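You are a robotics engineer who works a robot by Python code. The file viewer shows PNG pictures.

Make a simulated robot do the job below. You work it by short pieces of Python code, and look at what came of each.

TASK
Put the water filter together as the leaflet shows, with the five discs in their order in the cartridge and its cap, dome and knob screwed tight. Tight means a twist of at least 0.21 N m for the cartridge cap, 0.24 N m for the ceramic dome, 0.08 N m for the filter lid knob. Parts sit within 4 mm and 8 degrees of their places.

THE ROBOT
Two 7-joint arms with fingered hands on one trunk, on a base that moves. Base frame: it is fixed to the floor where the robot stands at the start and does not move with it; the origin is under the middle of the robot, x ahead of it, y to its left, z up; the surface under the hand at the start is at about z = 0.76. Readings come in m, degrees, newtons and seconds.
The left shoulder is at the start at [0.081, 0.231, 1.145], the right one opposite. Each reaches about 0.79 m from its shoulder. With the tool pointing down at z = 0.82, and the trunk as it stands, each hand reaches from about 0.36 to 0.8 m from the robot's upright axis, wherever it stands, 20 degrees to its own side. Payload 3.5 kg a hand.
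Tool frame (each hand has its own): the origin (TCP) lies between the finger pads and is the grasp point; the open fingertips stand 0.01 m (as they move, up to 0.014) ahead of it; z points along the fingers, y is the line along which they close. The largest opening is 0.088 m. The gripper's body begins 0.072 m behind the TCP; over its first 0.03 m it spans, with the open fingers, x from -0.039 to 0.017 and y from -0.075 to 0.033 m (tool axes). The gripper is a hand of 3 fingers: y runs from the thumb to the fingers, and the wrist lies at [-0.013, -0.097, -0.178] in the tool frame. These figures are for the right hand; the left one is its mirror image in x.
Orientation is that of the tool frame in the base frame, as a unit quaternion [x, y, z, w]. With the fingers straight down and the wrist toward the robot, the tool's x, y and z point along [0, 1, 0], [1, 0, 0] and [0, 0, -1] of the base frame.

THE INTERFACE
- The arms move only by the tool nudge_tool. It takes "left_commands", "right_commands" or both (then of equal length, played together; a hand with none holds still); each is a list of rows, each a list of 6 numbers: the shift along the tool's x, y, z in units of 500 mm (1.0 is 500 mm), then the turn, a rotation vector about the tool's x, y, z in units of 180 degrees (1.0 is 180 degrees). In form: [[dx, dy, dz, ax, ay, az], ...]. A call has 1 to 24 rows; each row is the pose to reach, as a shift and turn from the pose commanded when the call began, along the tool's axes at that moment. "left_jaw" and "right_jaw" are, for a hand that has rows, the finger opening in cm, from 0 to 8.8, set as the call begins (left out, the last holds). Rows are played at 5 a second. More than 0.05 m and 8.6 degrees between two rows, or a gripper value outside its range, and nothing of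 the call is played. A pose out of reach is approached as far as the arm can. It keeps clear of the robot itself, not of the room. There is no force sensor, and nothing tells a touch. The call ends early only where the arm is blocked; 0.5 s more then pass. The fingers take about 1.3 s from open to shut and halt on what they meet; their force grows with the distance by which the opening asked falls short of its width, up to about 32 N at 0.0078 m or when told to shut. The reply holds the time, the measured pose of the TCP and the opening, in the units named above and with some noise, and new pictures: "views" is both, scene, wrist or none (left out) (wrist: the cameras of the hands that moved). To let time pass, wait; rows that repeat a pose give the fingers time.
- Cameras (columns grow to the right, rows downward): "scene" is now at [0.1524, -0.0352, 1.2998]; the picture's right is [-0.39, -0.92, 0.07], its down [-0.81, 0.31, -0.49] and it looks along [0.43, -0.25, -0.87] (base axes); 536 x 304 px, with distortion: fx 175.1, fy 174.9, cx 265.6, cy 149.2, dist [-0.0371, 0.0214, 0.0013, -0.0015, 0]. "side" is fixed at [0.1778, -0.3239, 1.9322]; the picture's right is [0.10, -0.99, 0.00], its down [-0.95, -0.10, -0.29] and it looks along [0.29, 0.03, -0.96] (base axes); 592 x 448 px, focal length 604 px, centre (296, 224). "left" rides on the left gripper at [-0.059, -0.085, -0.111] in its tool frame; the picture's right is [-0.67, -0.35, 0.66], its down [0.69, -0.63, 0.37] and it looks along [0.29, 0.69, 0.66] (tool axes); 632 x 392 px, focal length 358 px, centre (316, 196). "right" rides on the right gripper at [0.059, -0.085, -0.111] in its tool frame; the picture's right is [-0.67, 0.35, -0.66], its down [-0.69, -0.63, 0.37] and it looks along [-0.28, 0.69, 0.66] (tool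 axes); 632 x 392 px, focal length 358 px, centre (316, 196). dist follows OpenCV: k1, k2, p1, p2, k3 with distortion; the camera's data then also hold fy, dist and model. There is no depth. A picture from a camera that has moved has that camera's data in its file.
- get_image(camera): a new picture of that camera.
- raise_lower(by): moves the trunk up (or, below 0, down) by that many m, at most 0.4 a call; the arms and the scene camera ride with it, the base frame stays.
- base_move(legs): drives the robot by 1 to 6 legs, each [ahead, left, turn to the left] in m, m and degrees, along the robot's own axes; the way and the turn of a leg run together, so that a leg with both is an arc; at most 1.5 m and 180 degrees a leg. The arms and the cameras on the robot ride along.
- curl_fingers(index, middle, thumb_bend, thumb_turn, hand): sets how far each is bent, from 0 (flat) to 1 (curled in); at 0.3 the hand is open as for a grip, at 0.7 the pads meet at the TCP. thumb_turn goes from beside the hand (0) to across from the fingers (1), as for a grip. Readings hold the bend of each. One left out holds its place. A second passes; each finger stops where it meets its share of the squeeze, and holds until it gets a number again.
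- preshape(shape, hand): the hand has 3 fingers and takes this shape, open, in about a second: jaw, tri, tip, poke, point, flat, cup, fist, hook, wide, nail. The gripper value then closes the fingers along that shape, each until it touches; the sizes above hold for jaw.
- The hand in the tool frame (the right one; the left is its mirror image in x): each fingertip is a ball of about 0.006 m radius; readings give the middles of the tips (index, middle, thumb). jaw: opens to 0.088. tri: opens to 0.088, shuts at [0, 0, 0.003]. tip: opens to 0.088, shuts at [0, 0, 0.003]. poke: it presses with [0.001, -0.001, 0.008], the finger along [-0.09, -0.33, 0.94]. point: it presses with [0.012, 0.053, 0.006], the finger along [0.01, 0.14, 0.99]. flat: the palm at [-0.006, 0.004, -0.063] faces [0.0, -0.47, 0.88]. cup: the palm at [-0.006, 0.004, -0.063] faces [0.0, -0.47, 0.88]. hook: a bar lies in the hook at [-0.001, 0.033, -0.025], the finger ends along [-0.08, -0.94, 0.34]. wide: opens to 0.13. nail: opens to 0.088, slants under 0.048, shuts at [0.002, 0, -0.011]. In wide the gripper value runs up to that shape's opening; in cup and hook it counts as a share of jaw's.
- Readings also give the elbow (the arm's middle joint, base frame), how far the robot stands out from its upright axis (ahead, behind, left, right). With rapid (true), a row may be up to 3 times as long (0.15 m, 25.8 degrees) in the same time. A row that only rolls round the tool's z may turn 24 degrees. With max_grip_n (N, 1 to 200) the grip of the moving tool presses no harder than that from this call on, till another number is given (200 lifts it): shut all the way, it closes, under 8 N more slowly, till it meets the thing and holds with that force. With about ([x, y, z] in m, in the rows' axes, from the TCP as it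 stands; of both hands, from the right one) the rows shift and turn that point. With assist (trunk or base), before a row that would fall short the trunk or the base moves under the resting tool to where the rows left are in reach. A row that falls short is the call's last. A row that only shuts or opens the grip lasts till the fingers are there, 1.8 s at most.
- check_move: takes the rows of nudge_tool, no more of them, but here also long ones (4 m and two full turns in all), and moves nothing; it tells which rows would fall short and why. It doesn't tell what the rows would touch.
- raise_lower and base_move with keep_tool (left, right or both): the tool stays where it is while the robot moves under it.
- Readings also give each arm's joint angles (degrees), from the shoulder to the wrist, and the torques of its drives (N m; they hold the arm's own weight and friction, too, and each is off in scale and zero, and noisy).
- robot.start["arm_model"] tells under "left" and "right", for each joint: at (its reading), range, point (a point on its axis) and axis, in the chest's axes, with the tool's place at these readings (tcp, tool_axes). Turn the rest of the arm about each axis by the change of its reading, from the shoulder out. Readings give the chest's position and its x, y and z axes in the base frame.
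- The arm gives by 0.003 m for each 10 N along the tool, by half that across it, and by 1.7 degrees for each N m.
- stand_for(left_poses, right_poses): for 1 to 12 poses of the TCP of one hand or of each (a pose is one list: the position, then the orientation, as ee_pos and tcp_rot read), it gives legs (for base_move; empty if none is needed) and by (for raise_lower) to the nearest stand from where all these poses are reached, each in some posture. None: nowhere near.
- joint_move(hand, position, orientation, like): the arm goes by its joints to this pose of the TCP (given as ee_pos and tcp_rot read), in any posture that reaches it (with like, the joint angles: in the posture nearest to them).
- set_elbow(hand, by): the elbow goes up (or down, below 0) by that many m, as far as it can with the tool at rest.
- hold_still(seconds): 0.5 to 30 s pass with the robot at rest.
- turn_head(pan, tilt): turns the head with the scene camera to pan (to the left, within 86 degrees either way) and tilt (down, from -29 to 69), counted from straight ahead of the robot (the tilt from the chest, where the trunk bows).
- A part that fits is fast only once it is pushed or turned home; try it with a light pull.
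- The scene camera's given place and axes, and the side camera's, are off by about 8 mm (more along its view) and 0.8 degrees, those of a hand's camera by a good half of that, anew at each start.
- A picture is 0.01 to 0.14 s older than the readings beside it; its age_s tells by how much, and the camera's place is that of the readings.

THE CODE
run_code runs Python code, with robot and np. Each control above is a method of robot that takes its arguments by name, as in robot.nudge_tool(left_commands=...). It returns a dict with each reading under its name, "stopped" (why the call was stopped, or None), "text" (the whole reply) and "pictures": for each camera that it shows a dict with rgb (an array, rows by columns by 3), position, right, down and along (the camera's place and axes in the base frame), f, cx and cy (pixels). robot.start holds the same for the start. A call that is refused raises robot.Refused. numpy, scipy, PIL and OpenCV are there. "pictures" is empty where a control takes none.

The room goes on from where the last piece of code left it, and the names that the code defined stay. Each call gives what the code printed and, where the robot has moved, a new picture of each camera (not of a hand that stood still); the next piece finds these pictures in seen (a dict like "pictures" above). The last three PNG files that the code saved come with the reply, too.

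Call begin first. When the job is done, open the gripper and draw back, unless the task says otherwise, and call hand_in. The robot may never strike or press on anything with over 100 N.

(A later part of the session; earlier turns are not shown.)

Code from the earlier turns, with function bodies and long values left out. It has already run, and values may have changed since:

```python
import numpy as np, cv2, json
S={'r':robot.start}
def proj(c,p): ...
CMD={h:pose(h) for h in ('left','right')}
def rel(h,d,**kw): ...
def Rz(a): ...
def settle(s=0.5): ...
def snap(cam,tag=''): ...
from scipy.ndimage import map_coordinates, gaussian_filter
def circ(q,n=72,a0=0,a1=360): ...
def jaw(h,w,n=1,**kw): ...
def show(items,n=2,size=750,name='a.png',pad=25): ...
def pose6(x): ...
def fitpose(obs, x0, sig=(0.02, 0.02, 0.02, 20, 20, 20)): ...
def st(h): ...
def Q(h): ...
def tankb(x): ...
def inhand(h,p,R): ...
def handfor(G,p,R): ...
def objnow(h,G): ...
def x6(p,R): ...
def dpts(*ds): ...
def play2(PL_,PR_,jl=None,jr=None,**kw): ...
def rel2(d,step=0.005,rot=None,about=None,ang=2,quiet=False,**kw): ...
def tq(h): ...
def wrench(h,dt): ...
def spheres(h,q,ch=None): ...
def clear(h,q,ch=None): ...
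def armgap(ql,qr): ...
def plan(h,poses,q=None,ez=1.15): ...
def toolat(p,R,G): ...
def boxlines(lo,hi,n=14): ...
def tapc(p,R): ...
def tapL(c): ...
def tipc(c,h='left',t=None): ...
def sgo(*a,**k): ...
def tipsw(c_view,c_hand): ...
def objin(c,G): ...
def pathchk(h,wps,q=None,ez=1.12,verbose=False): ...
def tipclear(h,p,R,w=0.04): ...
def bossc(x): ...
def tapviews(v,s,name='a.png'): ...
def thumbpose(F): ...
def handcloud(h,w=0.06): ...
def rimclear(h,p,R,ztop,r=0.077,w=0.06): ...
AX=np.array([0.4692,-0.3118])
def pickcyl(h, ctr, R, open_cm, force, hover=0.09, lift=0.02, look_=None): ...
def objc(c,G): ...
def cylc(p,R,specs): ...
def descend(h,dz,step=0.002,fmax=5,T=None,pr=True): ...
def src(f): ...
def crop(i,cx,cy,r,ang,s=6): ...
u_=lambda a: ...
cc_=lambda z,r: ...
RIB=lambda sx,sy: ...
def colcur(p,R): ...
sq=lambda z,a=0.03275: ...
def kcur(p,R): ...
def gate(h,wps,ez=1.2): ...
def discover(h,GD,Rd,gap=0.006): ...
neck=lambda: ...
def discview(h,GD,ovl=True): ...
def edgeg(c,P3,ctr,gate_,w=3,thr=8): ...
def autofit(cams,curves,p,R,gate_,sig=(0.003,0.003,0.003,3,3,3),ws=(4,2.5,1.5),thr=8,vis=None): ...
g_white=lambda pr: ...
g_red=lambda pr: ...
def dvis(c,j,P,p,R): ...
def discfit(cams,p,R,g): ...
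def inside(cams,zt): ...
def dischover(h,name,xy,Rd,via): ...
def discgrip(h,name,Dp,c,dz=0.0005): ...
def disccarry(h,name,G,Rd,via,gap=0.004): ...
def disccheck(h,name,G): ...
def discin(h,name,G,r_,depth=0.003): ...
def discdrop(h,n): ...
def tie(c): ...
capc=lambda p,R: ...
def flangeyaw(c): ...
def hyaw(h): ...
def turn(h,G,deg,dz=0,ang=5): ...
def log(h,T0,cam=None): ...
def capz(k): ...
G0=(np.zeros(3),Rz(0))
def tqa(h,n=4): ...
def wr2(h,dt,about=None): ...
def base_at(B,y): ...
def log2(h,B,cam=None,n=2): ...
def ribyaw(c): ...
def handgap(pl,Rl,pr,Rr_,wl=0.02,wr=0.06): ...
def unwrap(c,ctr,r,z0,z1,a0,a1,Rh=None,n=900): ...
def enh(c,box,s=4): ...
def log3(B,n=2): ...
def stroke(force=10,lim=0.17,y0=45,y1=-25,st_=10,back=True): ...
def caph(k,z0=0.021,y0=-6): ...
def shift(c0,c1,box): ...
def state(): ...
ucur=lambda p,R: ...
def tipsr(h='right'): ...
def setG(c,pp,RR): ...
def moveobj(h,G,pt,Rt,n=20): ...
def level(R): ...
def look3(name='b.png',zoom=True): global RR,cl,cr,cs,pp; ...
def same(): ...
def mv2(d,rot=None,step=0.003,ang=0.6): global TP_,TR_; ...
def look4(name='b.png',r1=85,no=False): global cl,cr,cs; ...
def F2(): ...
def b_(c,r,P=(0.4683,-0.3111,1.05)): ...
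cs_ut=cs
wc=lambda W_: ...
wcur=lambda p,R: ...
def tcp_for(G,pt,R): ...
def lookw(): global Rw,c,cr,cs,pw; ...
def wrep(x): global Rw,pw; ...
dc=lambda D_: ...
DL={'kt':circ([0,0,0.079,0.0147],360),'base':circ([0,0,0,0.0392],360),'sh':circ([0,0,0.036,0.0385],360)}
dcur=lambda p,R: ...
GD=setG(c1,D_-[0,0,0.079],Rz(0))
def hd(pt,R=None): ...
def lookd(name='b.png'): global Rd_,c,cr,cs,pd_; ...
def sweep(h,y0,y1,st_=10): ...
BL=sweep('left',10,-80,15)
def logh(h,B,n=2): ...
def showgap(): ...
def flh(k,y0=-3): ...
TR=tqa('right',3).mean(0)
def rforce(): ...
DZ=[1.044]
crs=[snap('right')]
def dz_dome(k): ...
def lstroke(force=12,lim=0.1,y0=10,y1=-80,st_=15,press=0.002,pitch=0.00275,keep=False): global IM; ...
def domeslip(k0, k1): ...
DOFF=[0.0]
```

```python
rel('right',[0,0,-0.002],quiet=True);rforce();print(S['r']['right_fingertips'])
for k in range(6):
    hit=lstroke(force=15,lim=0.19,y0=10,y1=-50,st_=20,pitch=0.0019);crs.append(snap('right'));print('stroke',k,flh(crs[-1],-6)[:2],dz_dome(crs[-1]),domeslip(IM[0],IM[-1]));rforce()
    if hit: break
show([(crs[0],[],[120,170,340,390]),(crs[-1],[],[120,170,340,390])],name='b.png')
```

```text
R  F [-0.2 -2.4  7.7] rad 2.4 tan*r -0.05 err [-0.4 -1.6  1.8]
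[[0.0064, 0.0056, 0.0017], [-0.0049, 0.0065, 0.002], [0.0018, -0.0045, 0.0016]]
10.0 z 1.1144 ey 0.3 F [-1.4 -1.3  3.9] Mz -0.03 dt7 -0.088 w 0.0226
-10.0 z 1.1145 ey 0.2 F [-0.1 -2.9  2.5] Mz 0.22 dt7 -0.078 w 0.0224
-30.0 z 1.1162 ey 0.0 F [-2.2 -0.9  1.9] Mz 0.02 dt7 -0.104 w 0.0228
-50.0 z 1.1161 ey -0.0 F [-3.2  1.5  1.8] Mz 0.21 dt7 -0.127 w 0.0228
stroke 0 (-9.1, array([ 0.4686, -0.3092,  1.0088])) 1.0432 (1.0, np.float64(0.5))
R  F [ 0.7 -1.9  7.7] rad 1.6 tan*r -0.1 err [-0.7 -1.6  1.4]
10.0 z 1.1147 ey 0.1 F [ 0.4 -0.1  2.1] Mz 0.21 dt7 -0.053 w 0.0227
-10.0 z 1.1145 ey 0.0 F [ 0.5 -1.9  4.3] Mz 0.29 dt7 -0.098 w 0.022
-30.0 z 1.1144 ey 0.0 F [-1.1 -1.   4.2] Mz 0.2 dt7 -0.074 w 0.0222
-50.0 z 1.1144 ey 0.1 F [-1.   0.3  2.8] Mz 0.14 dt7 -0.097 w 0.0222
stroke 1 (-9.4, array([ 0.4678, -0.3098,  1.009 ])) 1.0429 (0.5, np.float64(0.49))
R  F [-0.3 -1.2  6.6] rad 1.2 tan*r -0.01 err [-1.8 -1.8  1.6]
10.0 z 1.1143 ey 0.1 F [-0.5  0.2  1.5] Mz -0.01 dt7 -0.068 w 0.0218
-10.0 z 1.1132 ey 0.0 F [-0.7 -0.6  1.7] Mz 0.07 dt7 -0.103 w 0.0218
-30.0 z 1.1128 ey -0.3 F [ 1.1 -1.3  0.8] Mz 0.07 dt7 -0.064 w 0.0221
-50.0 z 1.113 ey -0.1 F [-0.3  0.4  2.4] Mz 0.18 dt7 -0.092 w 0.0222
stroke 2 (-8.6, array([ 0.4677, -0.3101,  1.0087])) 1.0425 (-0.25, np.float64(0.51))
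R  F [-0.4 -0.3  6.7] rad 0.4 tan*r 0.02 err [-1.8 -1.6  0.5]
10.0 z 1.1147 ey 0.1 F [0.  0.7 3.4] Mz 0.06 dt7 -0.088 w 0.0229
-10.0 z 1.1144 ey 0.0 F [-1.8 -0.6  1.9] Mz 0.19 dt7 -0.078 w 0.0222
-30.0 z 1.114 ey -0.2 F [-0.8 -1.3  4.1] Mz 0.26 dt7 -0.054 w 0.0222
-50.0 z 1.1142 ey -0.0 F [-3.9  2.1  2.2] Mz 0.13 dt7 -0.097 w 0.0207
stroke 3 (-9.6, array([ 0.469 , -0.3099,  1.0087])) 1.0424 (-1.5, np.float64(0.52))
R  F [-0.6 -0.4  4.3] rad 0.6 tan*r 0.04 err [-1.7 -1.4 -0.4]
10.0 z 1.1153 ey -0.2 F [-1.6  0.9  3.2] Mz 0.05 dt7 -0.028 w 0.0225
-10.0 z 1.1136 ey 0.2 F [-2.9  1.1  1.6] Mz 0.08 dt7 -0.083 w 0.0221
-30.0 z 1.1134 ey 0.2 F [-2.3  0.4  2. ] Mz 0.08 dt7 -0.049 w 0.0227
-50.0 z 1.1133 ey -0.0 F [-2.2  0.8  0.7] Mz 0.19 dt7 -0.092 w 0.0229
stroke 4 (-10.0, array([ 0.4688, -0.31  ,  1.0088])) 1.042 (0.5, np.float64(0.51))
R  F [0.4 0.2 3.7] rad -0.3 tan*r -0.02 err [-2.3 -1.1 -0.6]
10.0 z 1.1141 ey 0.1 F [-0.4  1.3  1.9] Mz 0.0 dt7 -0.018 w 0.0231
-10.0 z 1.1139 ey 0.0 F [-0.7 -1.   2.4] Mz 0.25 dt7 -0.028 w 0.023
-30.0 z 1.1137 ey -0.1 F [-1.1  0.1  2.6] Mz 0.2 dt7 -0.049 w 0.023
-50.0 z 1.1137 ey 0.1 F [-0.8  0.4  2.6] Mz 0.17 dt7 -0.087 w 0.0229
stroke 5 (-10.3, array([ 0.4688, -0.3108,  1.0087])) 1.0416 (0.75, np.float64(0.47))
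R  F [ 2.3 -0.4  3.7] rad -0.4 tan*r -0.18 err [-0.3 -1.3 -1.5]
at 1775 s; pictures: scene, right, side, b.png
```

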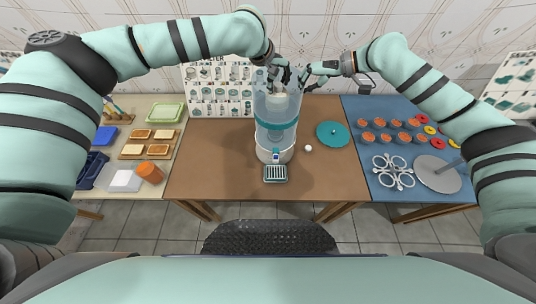

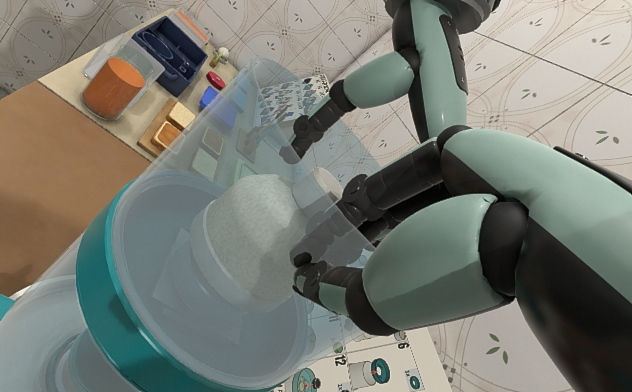

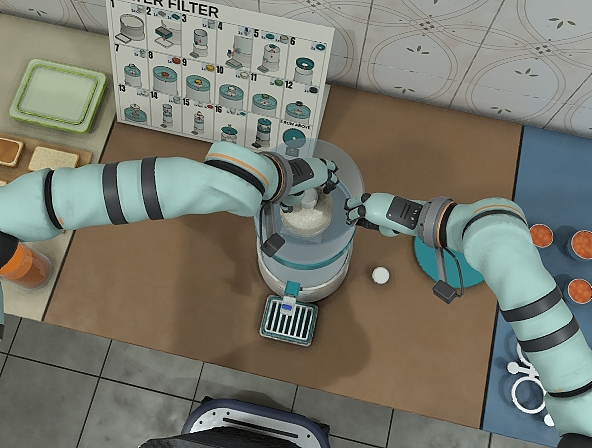

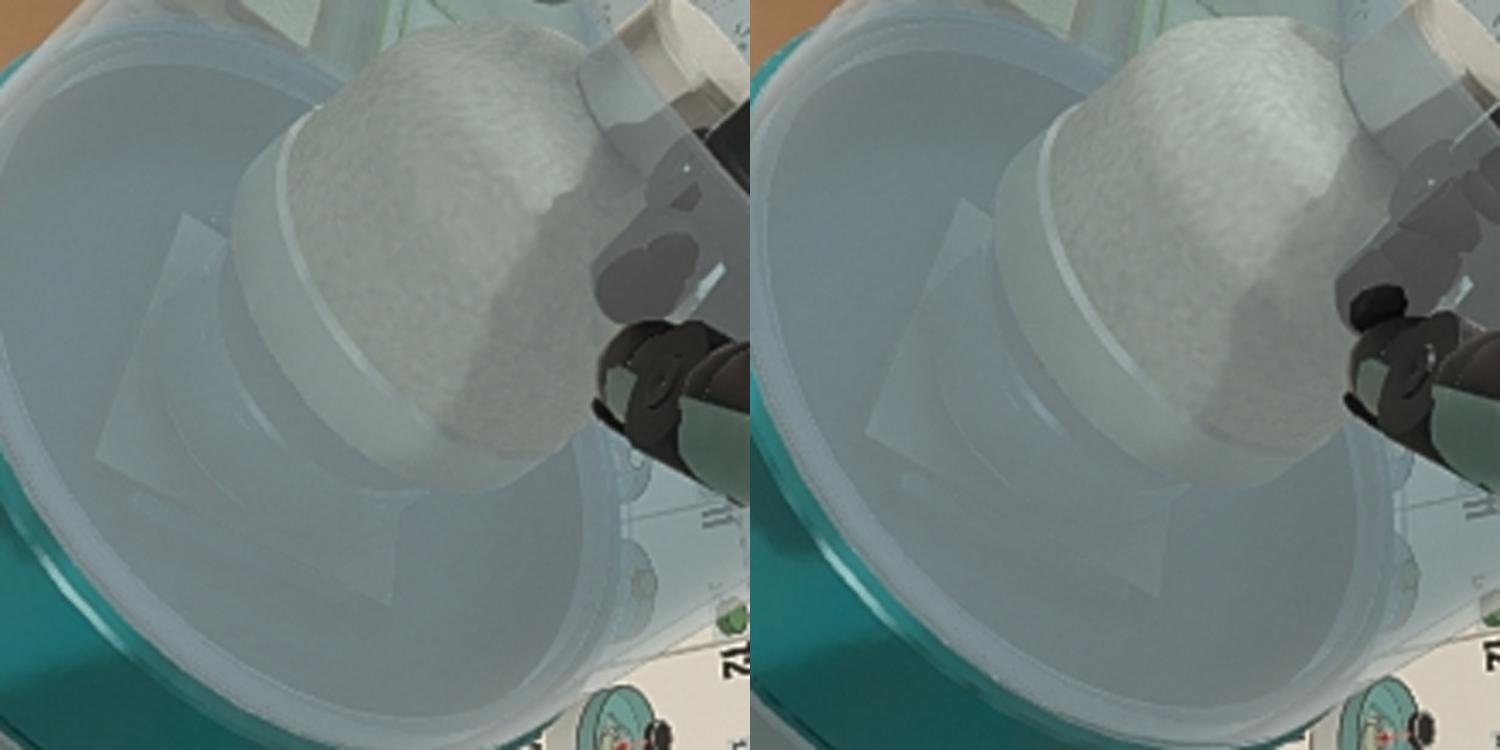

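```python
jaw('right',0,max_grip_n=24);print(S['r']['right_fingertips'])
def repress(F=11):
    for i in range(5):
        w=wr2('right',tqa('right',2).mean(0)-TR)
        if w[2]>=F or CMD['right'][0][2]<1.098: break
        rel('right',[0,0,-min(0.002,max(0.0008,(F-w[2])*0.0005))],quiet=True)
    print('right z',round(CMD['right'][0][2],4),end=' ');rforce()
for k in range(4):
    repress()
    hit=lstroke(force=22,lim=0.19,y0=10,y1=-50,st_=15,pitch=0.0019,press=0.003,keep=True);crs.append(snap('right'));print('stroke',k,flh(crs[-1],-6)[:2],dz_dome(crs[-1]),domeslip(IM[0],IM[-1]));rforce()
    if hit: break
show([(crs[0],[],[120,170,340,390]),(crs[-1],[],[120,170,340,390])],name='b.png')
```

```text
[[0.0051, 0.0033, 0.0018], [-0.007, 0.0042, 0.0015], [-0.0003, -0.0019, 0.0003]]
right z 1.11 R  F [ 0.2 -0.5 11.8] rad 0.4 tan*r -0.03 err [-1.5 -1.4  2.2]
10.0 z 1.1147 ey 0.1 F [-1.7  0.9  3.7] Mz 0.13 dt7 -0.053 w 0.0205
-5.0 z 1.1126 ey 0.2 F [ 0.7 -0.8  4. ] Mz 0.54 dt7 -0.007 w 0.021
-20.0 z 1.1126 ey 0.2 F [0.2 0.7 3.3] Mz 0.33 dt7 -0.015 w 0.0208
-35.0 z 1.1119 ey 0.3 F [0.9 0.3 4.4] Mz 0.08 dt7 -0.038 w 0.0205
-50.0 z 1.1119 ey 0.2 F [ 0.7 -0.3  3.7] Mz 0.11 dt7 -0.102 w 0.0206
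stroke 0 (-9.9, array([ 0.4685, -0.3104,  1.0096])) 1.0413 (-2.25, np.float64(0.54))
R  F [ 0.7 -0.7 11.3] rad 0.5 tan*r -0.07 err [ 0.3 -1.3  3.6]
right z 1.11 R  F [ 0.9 -0.6 11.2] rad 0.2 tan*r -0.08 err [ 0.3 -1.3  3.6]
10.0 z 1.1136 ey 0.1 F [-1.4  2.   2.8] Mz -0.03 dt7 -0.098 w 0.0195
-5.0 z 1.1134 ey 0.1 F [-0.6 -0.6  3.8] Mz 0.15 dt7 -0.127 w 0.0198
-20.0 z 1.1132 ey 0.2 F [ 0.4 -1.4  4. ] Mz 0.17 dt7 -0.09 w 0.0201
-35.0 z 1.1133 ey 0.2 F [-2.7  1.4  1.7] Mz 0.04 dt7 -0.088 w 0.0201
-50.0 z 1.1131 ey 0.2 F [-2.   0.7  3.1] Mz 0.06 dt7 -0.157 w 0.0199
stroke 1 (-9.5, array([ 0.4679, -0.3102,  1.0085])) 1.0409 (0.75, np.float64(0.18))
R  F [ 0.1 -0.2  9.9] rad 0.1 tan*r -0.01 err [-1.9 -1.   1.1]
right z 1.1084 R  F [ 1.5 -0.2 12.6] rad -0.3 tan*r -0.11 err [-2.2 -1.1  2.5]
10.0 z 1.1121 ey -0.0 F [-1.6 -0.3  3.6] Mz -0.15 dt7 -0.063 w 0.0219
-5.0 z 1.1121 ey 0.1 F [-3.4 -0.2  3.7] Mz 0.13 dt7 -0.162 w 0.0219
-20.0 z 1.1121 ey -0.0 F [-3.1 -0.7  3. ] Mz 0.16 dt7 -0.115 w 0.0219
-35.0 z 1.1135 ey -0.1 F [-1.  -0.1  4.4] Mz 0.11 dt7 -0.158 w 0.0181
-50.0 z 1.1134 ey 0.2 F [-2.9  1.8  4.3] Mz 0.09 dt7 -0.117 w 0.0177
stroke 2 (-9.9, array([ 0.469 , -0.3105,  1.0088])) 1.0405 (-4.0, np.float64(0.3))
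R  F [-0.4 -2.8  8.5] rad 2.8 tan*r -0.04 err [-0.1 -3.5  2.4]
right z 1.1064 R  F [ 1.4 -1.6 12.6] rad 1.0 tan*r -0.14 err [-0.1 -3.   4.4]
10.0 z 1.1112 ey 0.2 F [-0.7 -1.   1.2] Mz -0.05 dt7 -0.038 w 0.0209
-5.0 z 1.1112 ey 0.2 F [ 0.  -1.5  3. ] Mz 0.14 dt7 -0.122 w 0.0211
-20.0 z 1.1106 ey -0.2 F [-0.4 -1.2  4. ] Mz 0.35 dt7 -0.11 w 0.0188
-35.0 z 1.1106 ey 0.3 F [1.7 1.1 3.7] Mz 0.25 dt7 -0.038 w 0.0179
-50.0 z 1.113 ey 0.1 F [-0.3  0.5  5.1] Mz -0.06 dt7 -0.102 w 0.0158
stroke 3 (-0.5, array([ 0.4694, -0.3111,  1.0086])) 1.0449 (25.0, np.float64(0.21))
R  F [ 5.6 -4.6 -4.9] rad 2.4 tan*r -0.53 err [-0.4 -3.9 -4.7]
at 1855 s; pictures: scene, right, side, b.png
```

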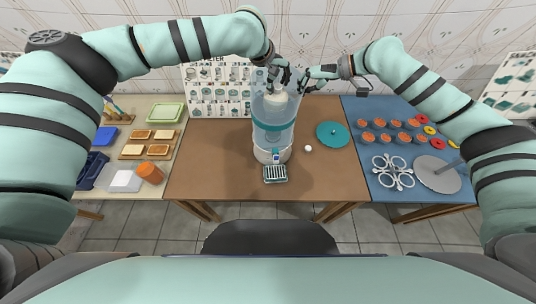

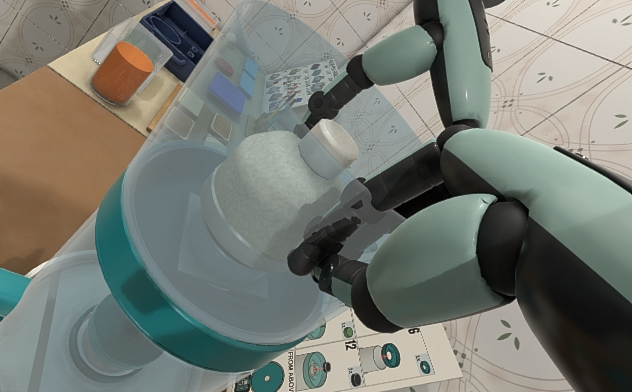

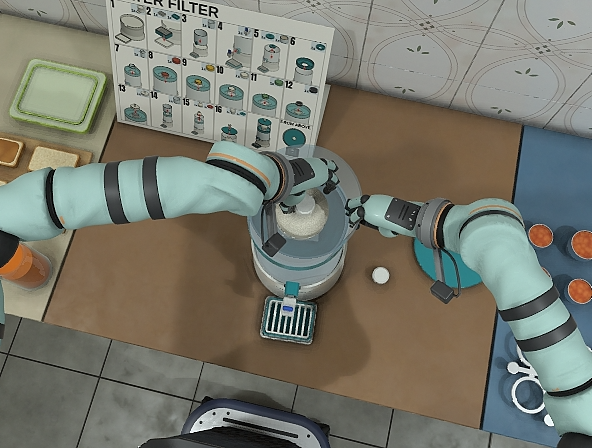

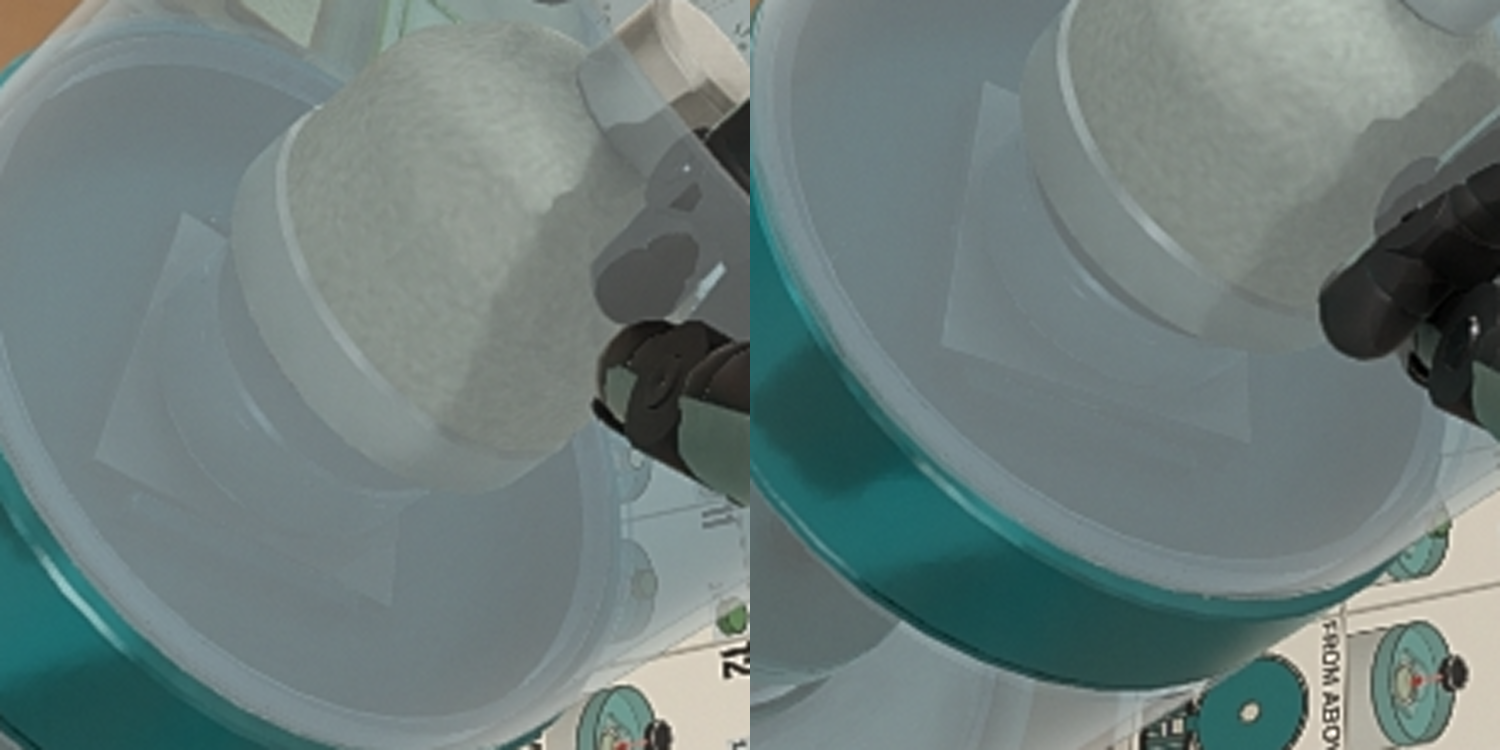

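```python
cs=snap('side');cr=snap('right');cl=snap('left');csc=snap('scene')
print(S['r']['right_fingertips'],S['r']['right_bend'],S['r']['left_fingertips']);st('right');st('left')
show([(cs_ut,[],[210,130,410,350]),(cs,[],[210,130,410,350]),(cr,[],[60,0,460,392]),(cl,[],[232,0,632,392])],name='b.png')
show([(cr,[],[270,150,420,300]),(cl,[],[270,20,450,200]),(csc,[],[220,50,340,190]),(cs,[],[320,170,400,250])],name='c.png')
```

```text
[[0.0058, -0.0012, 0.0016], [-0.0063, 0.006, 0.0049], [-0.0042, 0.0042, -0.0028]] [0.72, 0.68, 0.73, 1.0] [[-0.0084, 0.0284, 0.0034], [0.0075, 0.0306, 0.004], [0.0004, -0.0321, 0.0021]]
right p [ 0.4424 -0.3866  1.1017] err [-0.4 -3.9 -4.7] [-2.4  0.6 -0.9] w 0.0002 elb [ 0.15 -0.67  1.18]
left p [ 0.4689 -0.3093  1.1149] err [-1.4  1.7  5.7] [0.6 0.3 0.1] w 0.0477 elb [0.32 0.04 1.3 ]
at 1858 s; pictures: b.png, c.png
```

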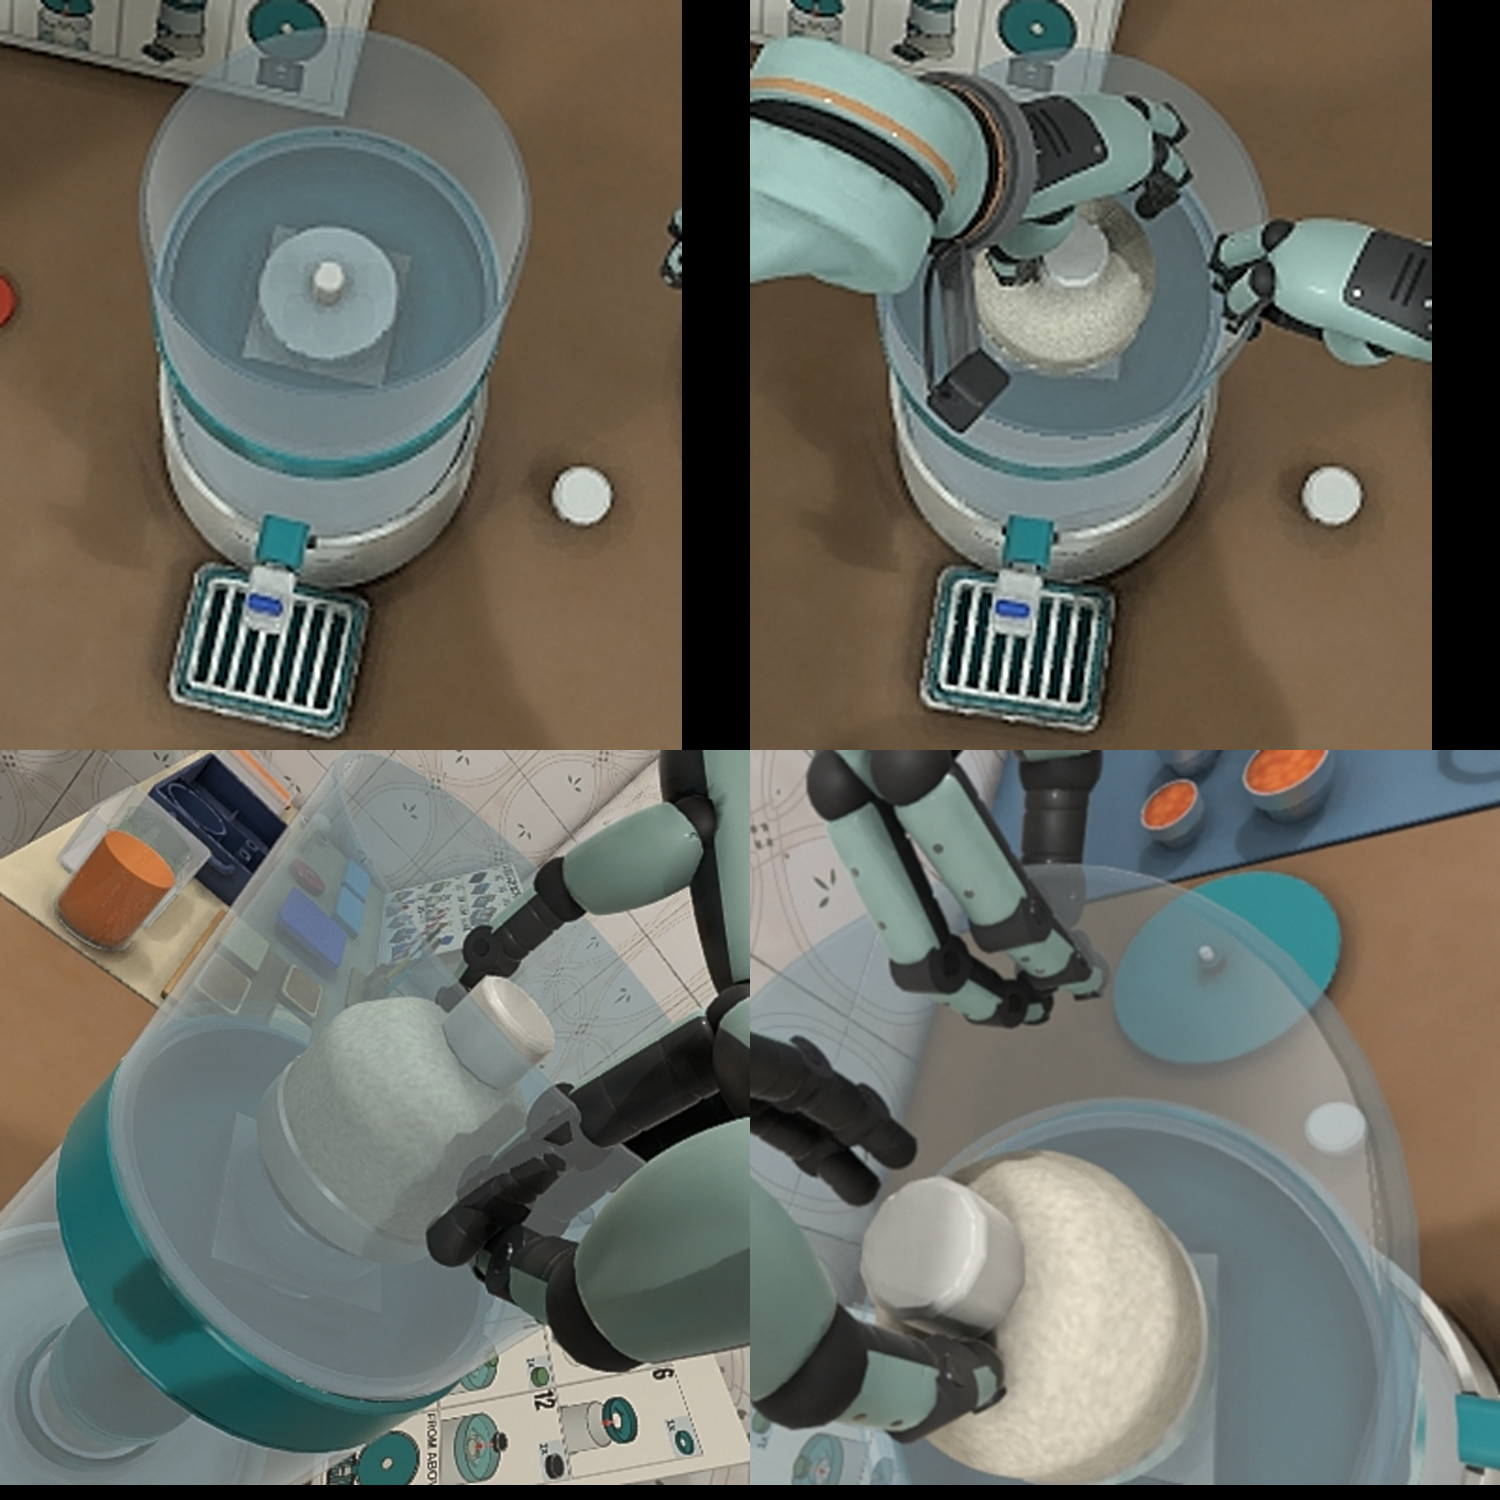

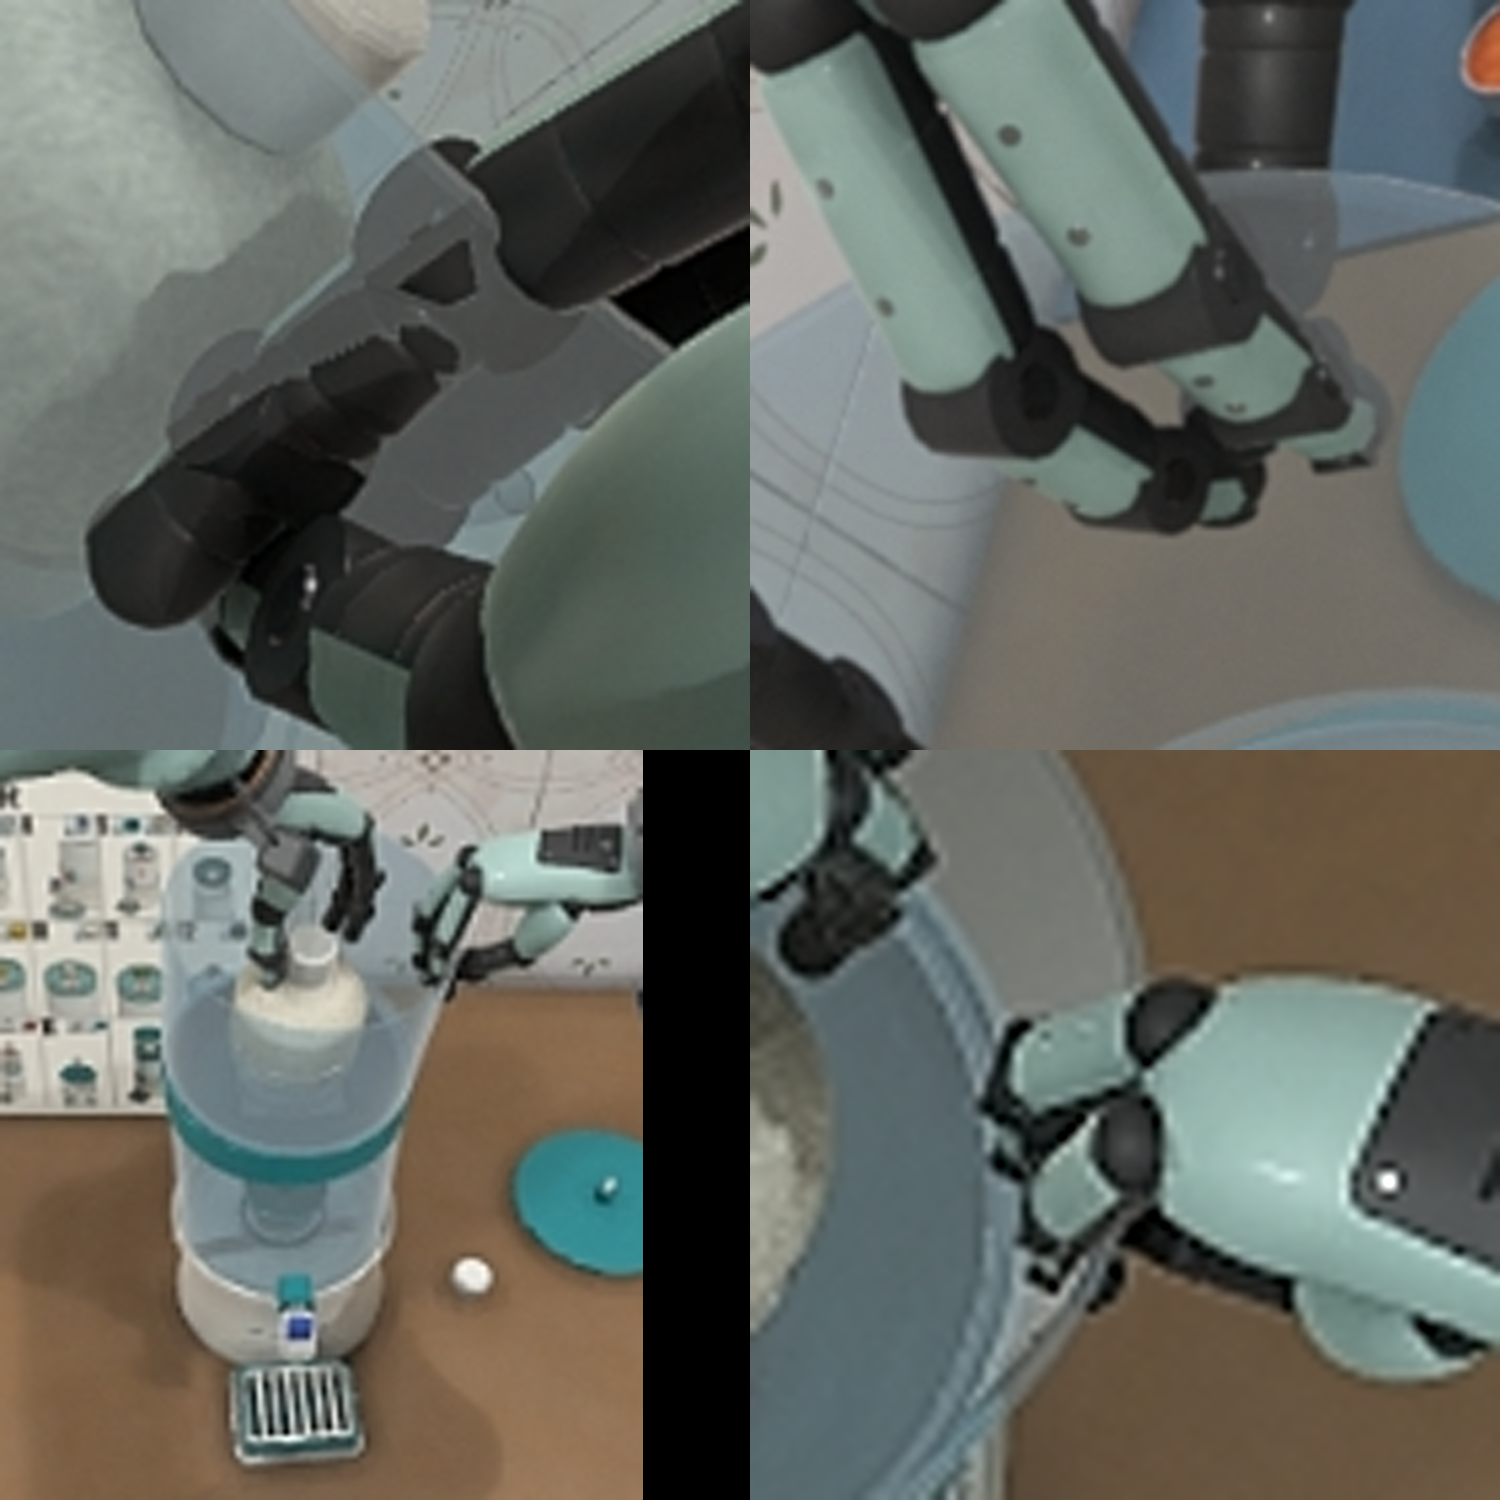

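```python
show([(cs,[],[240,150,380,310]),(cr,[],[150,80,400,330]),(cl,[],[270,180,500,392]),(cs,[],[240,230,380,370])],name='b.png')
```

```text
at 1858 s; pictures: b.png
```

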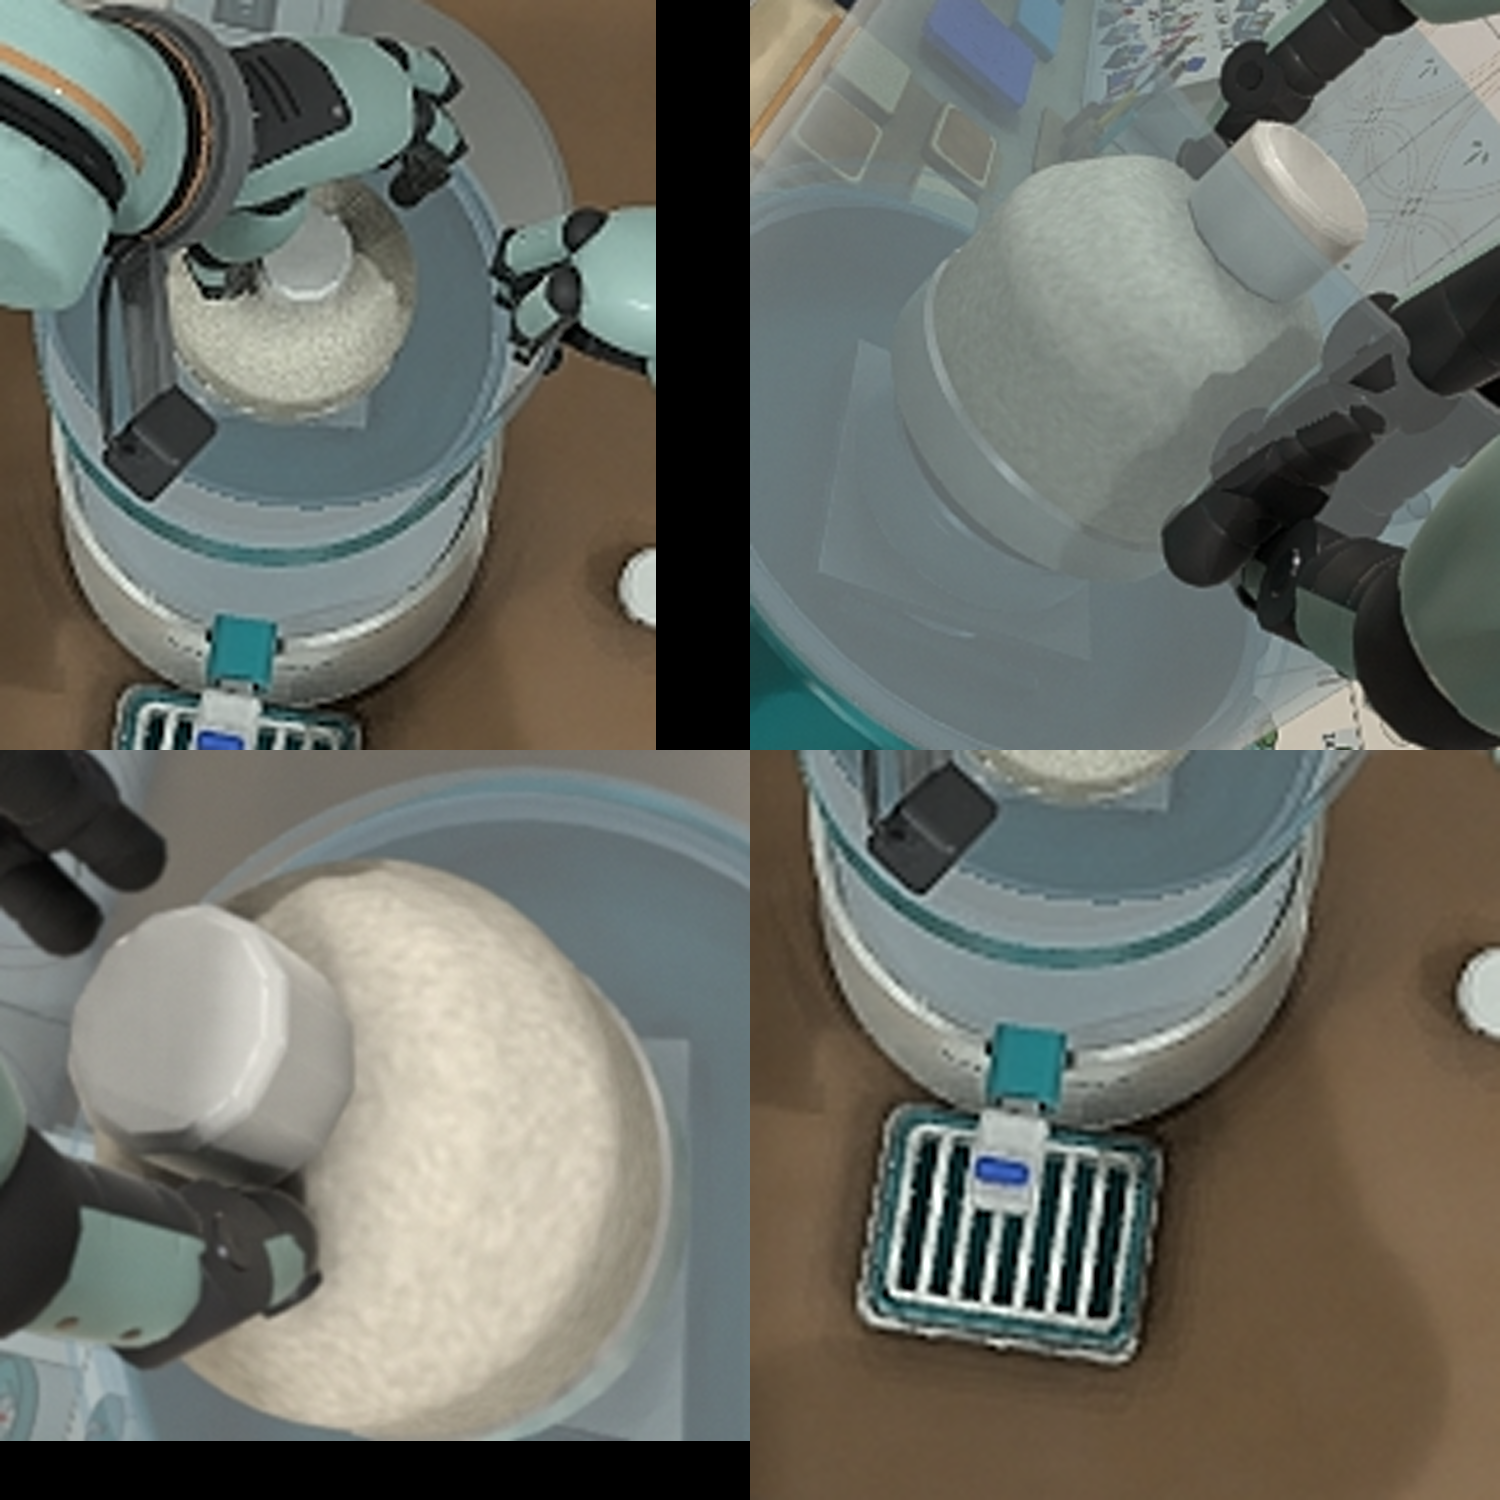

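```python
obs=[(DL['kt'],[(352,250),(310,210),(1265,121),(1330,150),(1367,215),(1345,250),(1290,215),(1255,150),(70,1045),(110,940),(200,906),(265,950),(285,1030),(240,1120),(150,1150),(90,1110)]),
(DL['base'],[(290,422),(210,400),(370,390),(892,370),(920,465),(990,540),(1090,579),(688,1170),(650,1320),(560,1410)])]
x,res=fitpose(obs,np.array([0.46,-0.30,1.042,0,0,0.]),sig=(.02,.02,.02,20,20,1));print(x,res)
pd_,Rd_=pose6(x);print('knob',pd_+Rd_.apply([0,0,0.071]),Rd_.apply([0,0,1]))
q=autofit([cs,cr],[circ([0,0,0,0.0806],120)],pd_+Rd_.apply([0,0,-0.039]),Rd_,lambda pr:pr[:,1]-pr[:,0],sig=(.004,.004,.004,3,3,.01),ws=(6,3,2),thr=8,vis=lambda c,j,P,pp,RR:(P-pp)[:2]@((c['position']-pp)[:2]/np.linalg.norm((c['position']-pp)[:2]))>0.02);print('collar bottom',q[0],q[1].apply([0,0,1]),q[3])
bs=lambda p,R:[p+R.apply(circ([0,0,0.108,0.0876],90)),p+R.apply(circ([0,0,0,0.08],90))]
pb=pd_+Rd_.apply([0,0,-0.28]);print('base if rigid',pb)
show([(cs,dcur(pd_,Rd_)+bs(pb,Rd_)+[q[0]+q[1].apply(circ([0,0,0,0.0806],90))],[230,150,390,310]),(cr,dcur(pd_,Rd_)+bs(pb,Rd_)+[q[0]+q[1].apply(circ([0,0,0,0.0806],90))],[0,0,400,392]),(cs_ut,bs(np.r_[AX,0.76],Rz(0)),[230,150,390,310]),(csc,bs(pb,Rd_),[220,50,340,190])],name='b.png')
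```

```text
[ 0.4618 -0.3033  1.0487  3.9923 -6.6392  0.011 ] [ 0.5  0.1 -1.2 -3.8 -0.8 -1.3 -2.7 -0.4 -1.  -2.5  0.1  2.3 -0.1 -1.   0.2  0.5  1.1 -0.1  0.7 -0.8 -1.7 -0.8  2.1 -0.7  0.6  0.2]
knob [ 0.4536 -0.3083  1.1191] [-0.1153 -0.0696  0.9909]
collar bottom [ 0.4642 -0.3007  1.0085] [-0.065  -0.0543  0.9964] [13, 29]
base if rigid [ 0.494  -0.2838  0.7713]
at 1858 s; pictures: b.png
```

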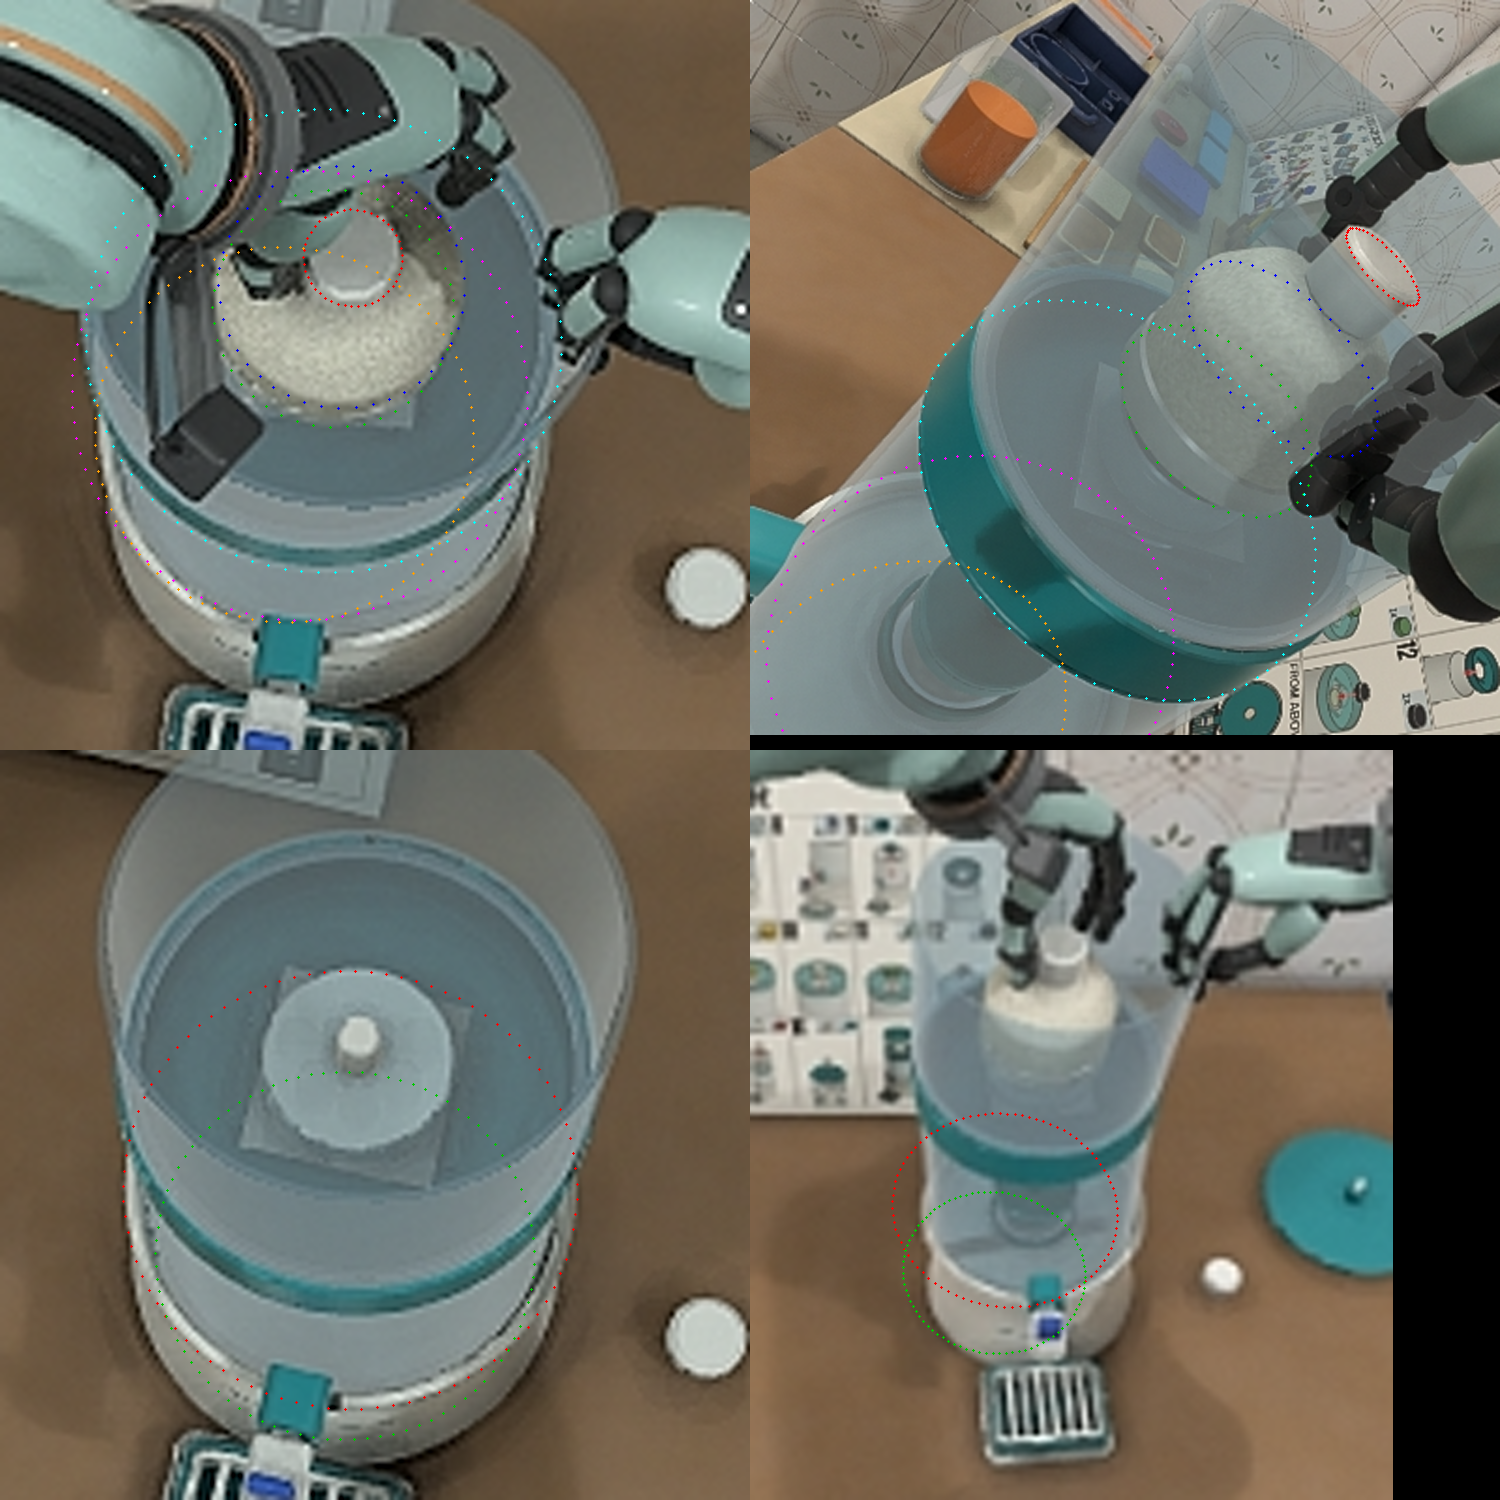

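```python
def quick(name='b.png'):
    global cs,cr,cl
    cs=snap('side');cr=snap('right');cl=snap('left');print(S['r']['right_fingertips'],S['r']['left_fingertips']);rforce()
    show([(cs,[],[220,140,400,320]),(cr,[],[40,0,432,392]),(cl,[],[240,0,632,392]),(cr,[],[270,150,420,300])],name=name)
jaw('right',0,max_grip_n=6);settle(1);quick()
```

```text
[[0.006, 0.0014, 0.0025], [-0.0075, 0.0067, 0.0032], [-0.0004, -0.0012, 0.0003]] [[-0.0084, 0.0284, 0.0034], [0.0075, 0.0306, 0.004], [0.0, -0.0309, 0.0023]]
R  F [2.2 1.9 2. ] rad -2.5 tan*r -0.11 err [0.5 0.1 0.8]
at 1863 s; pictures: scene, right, side, b.png
```

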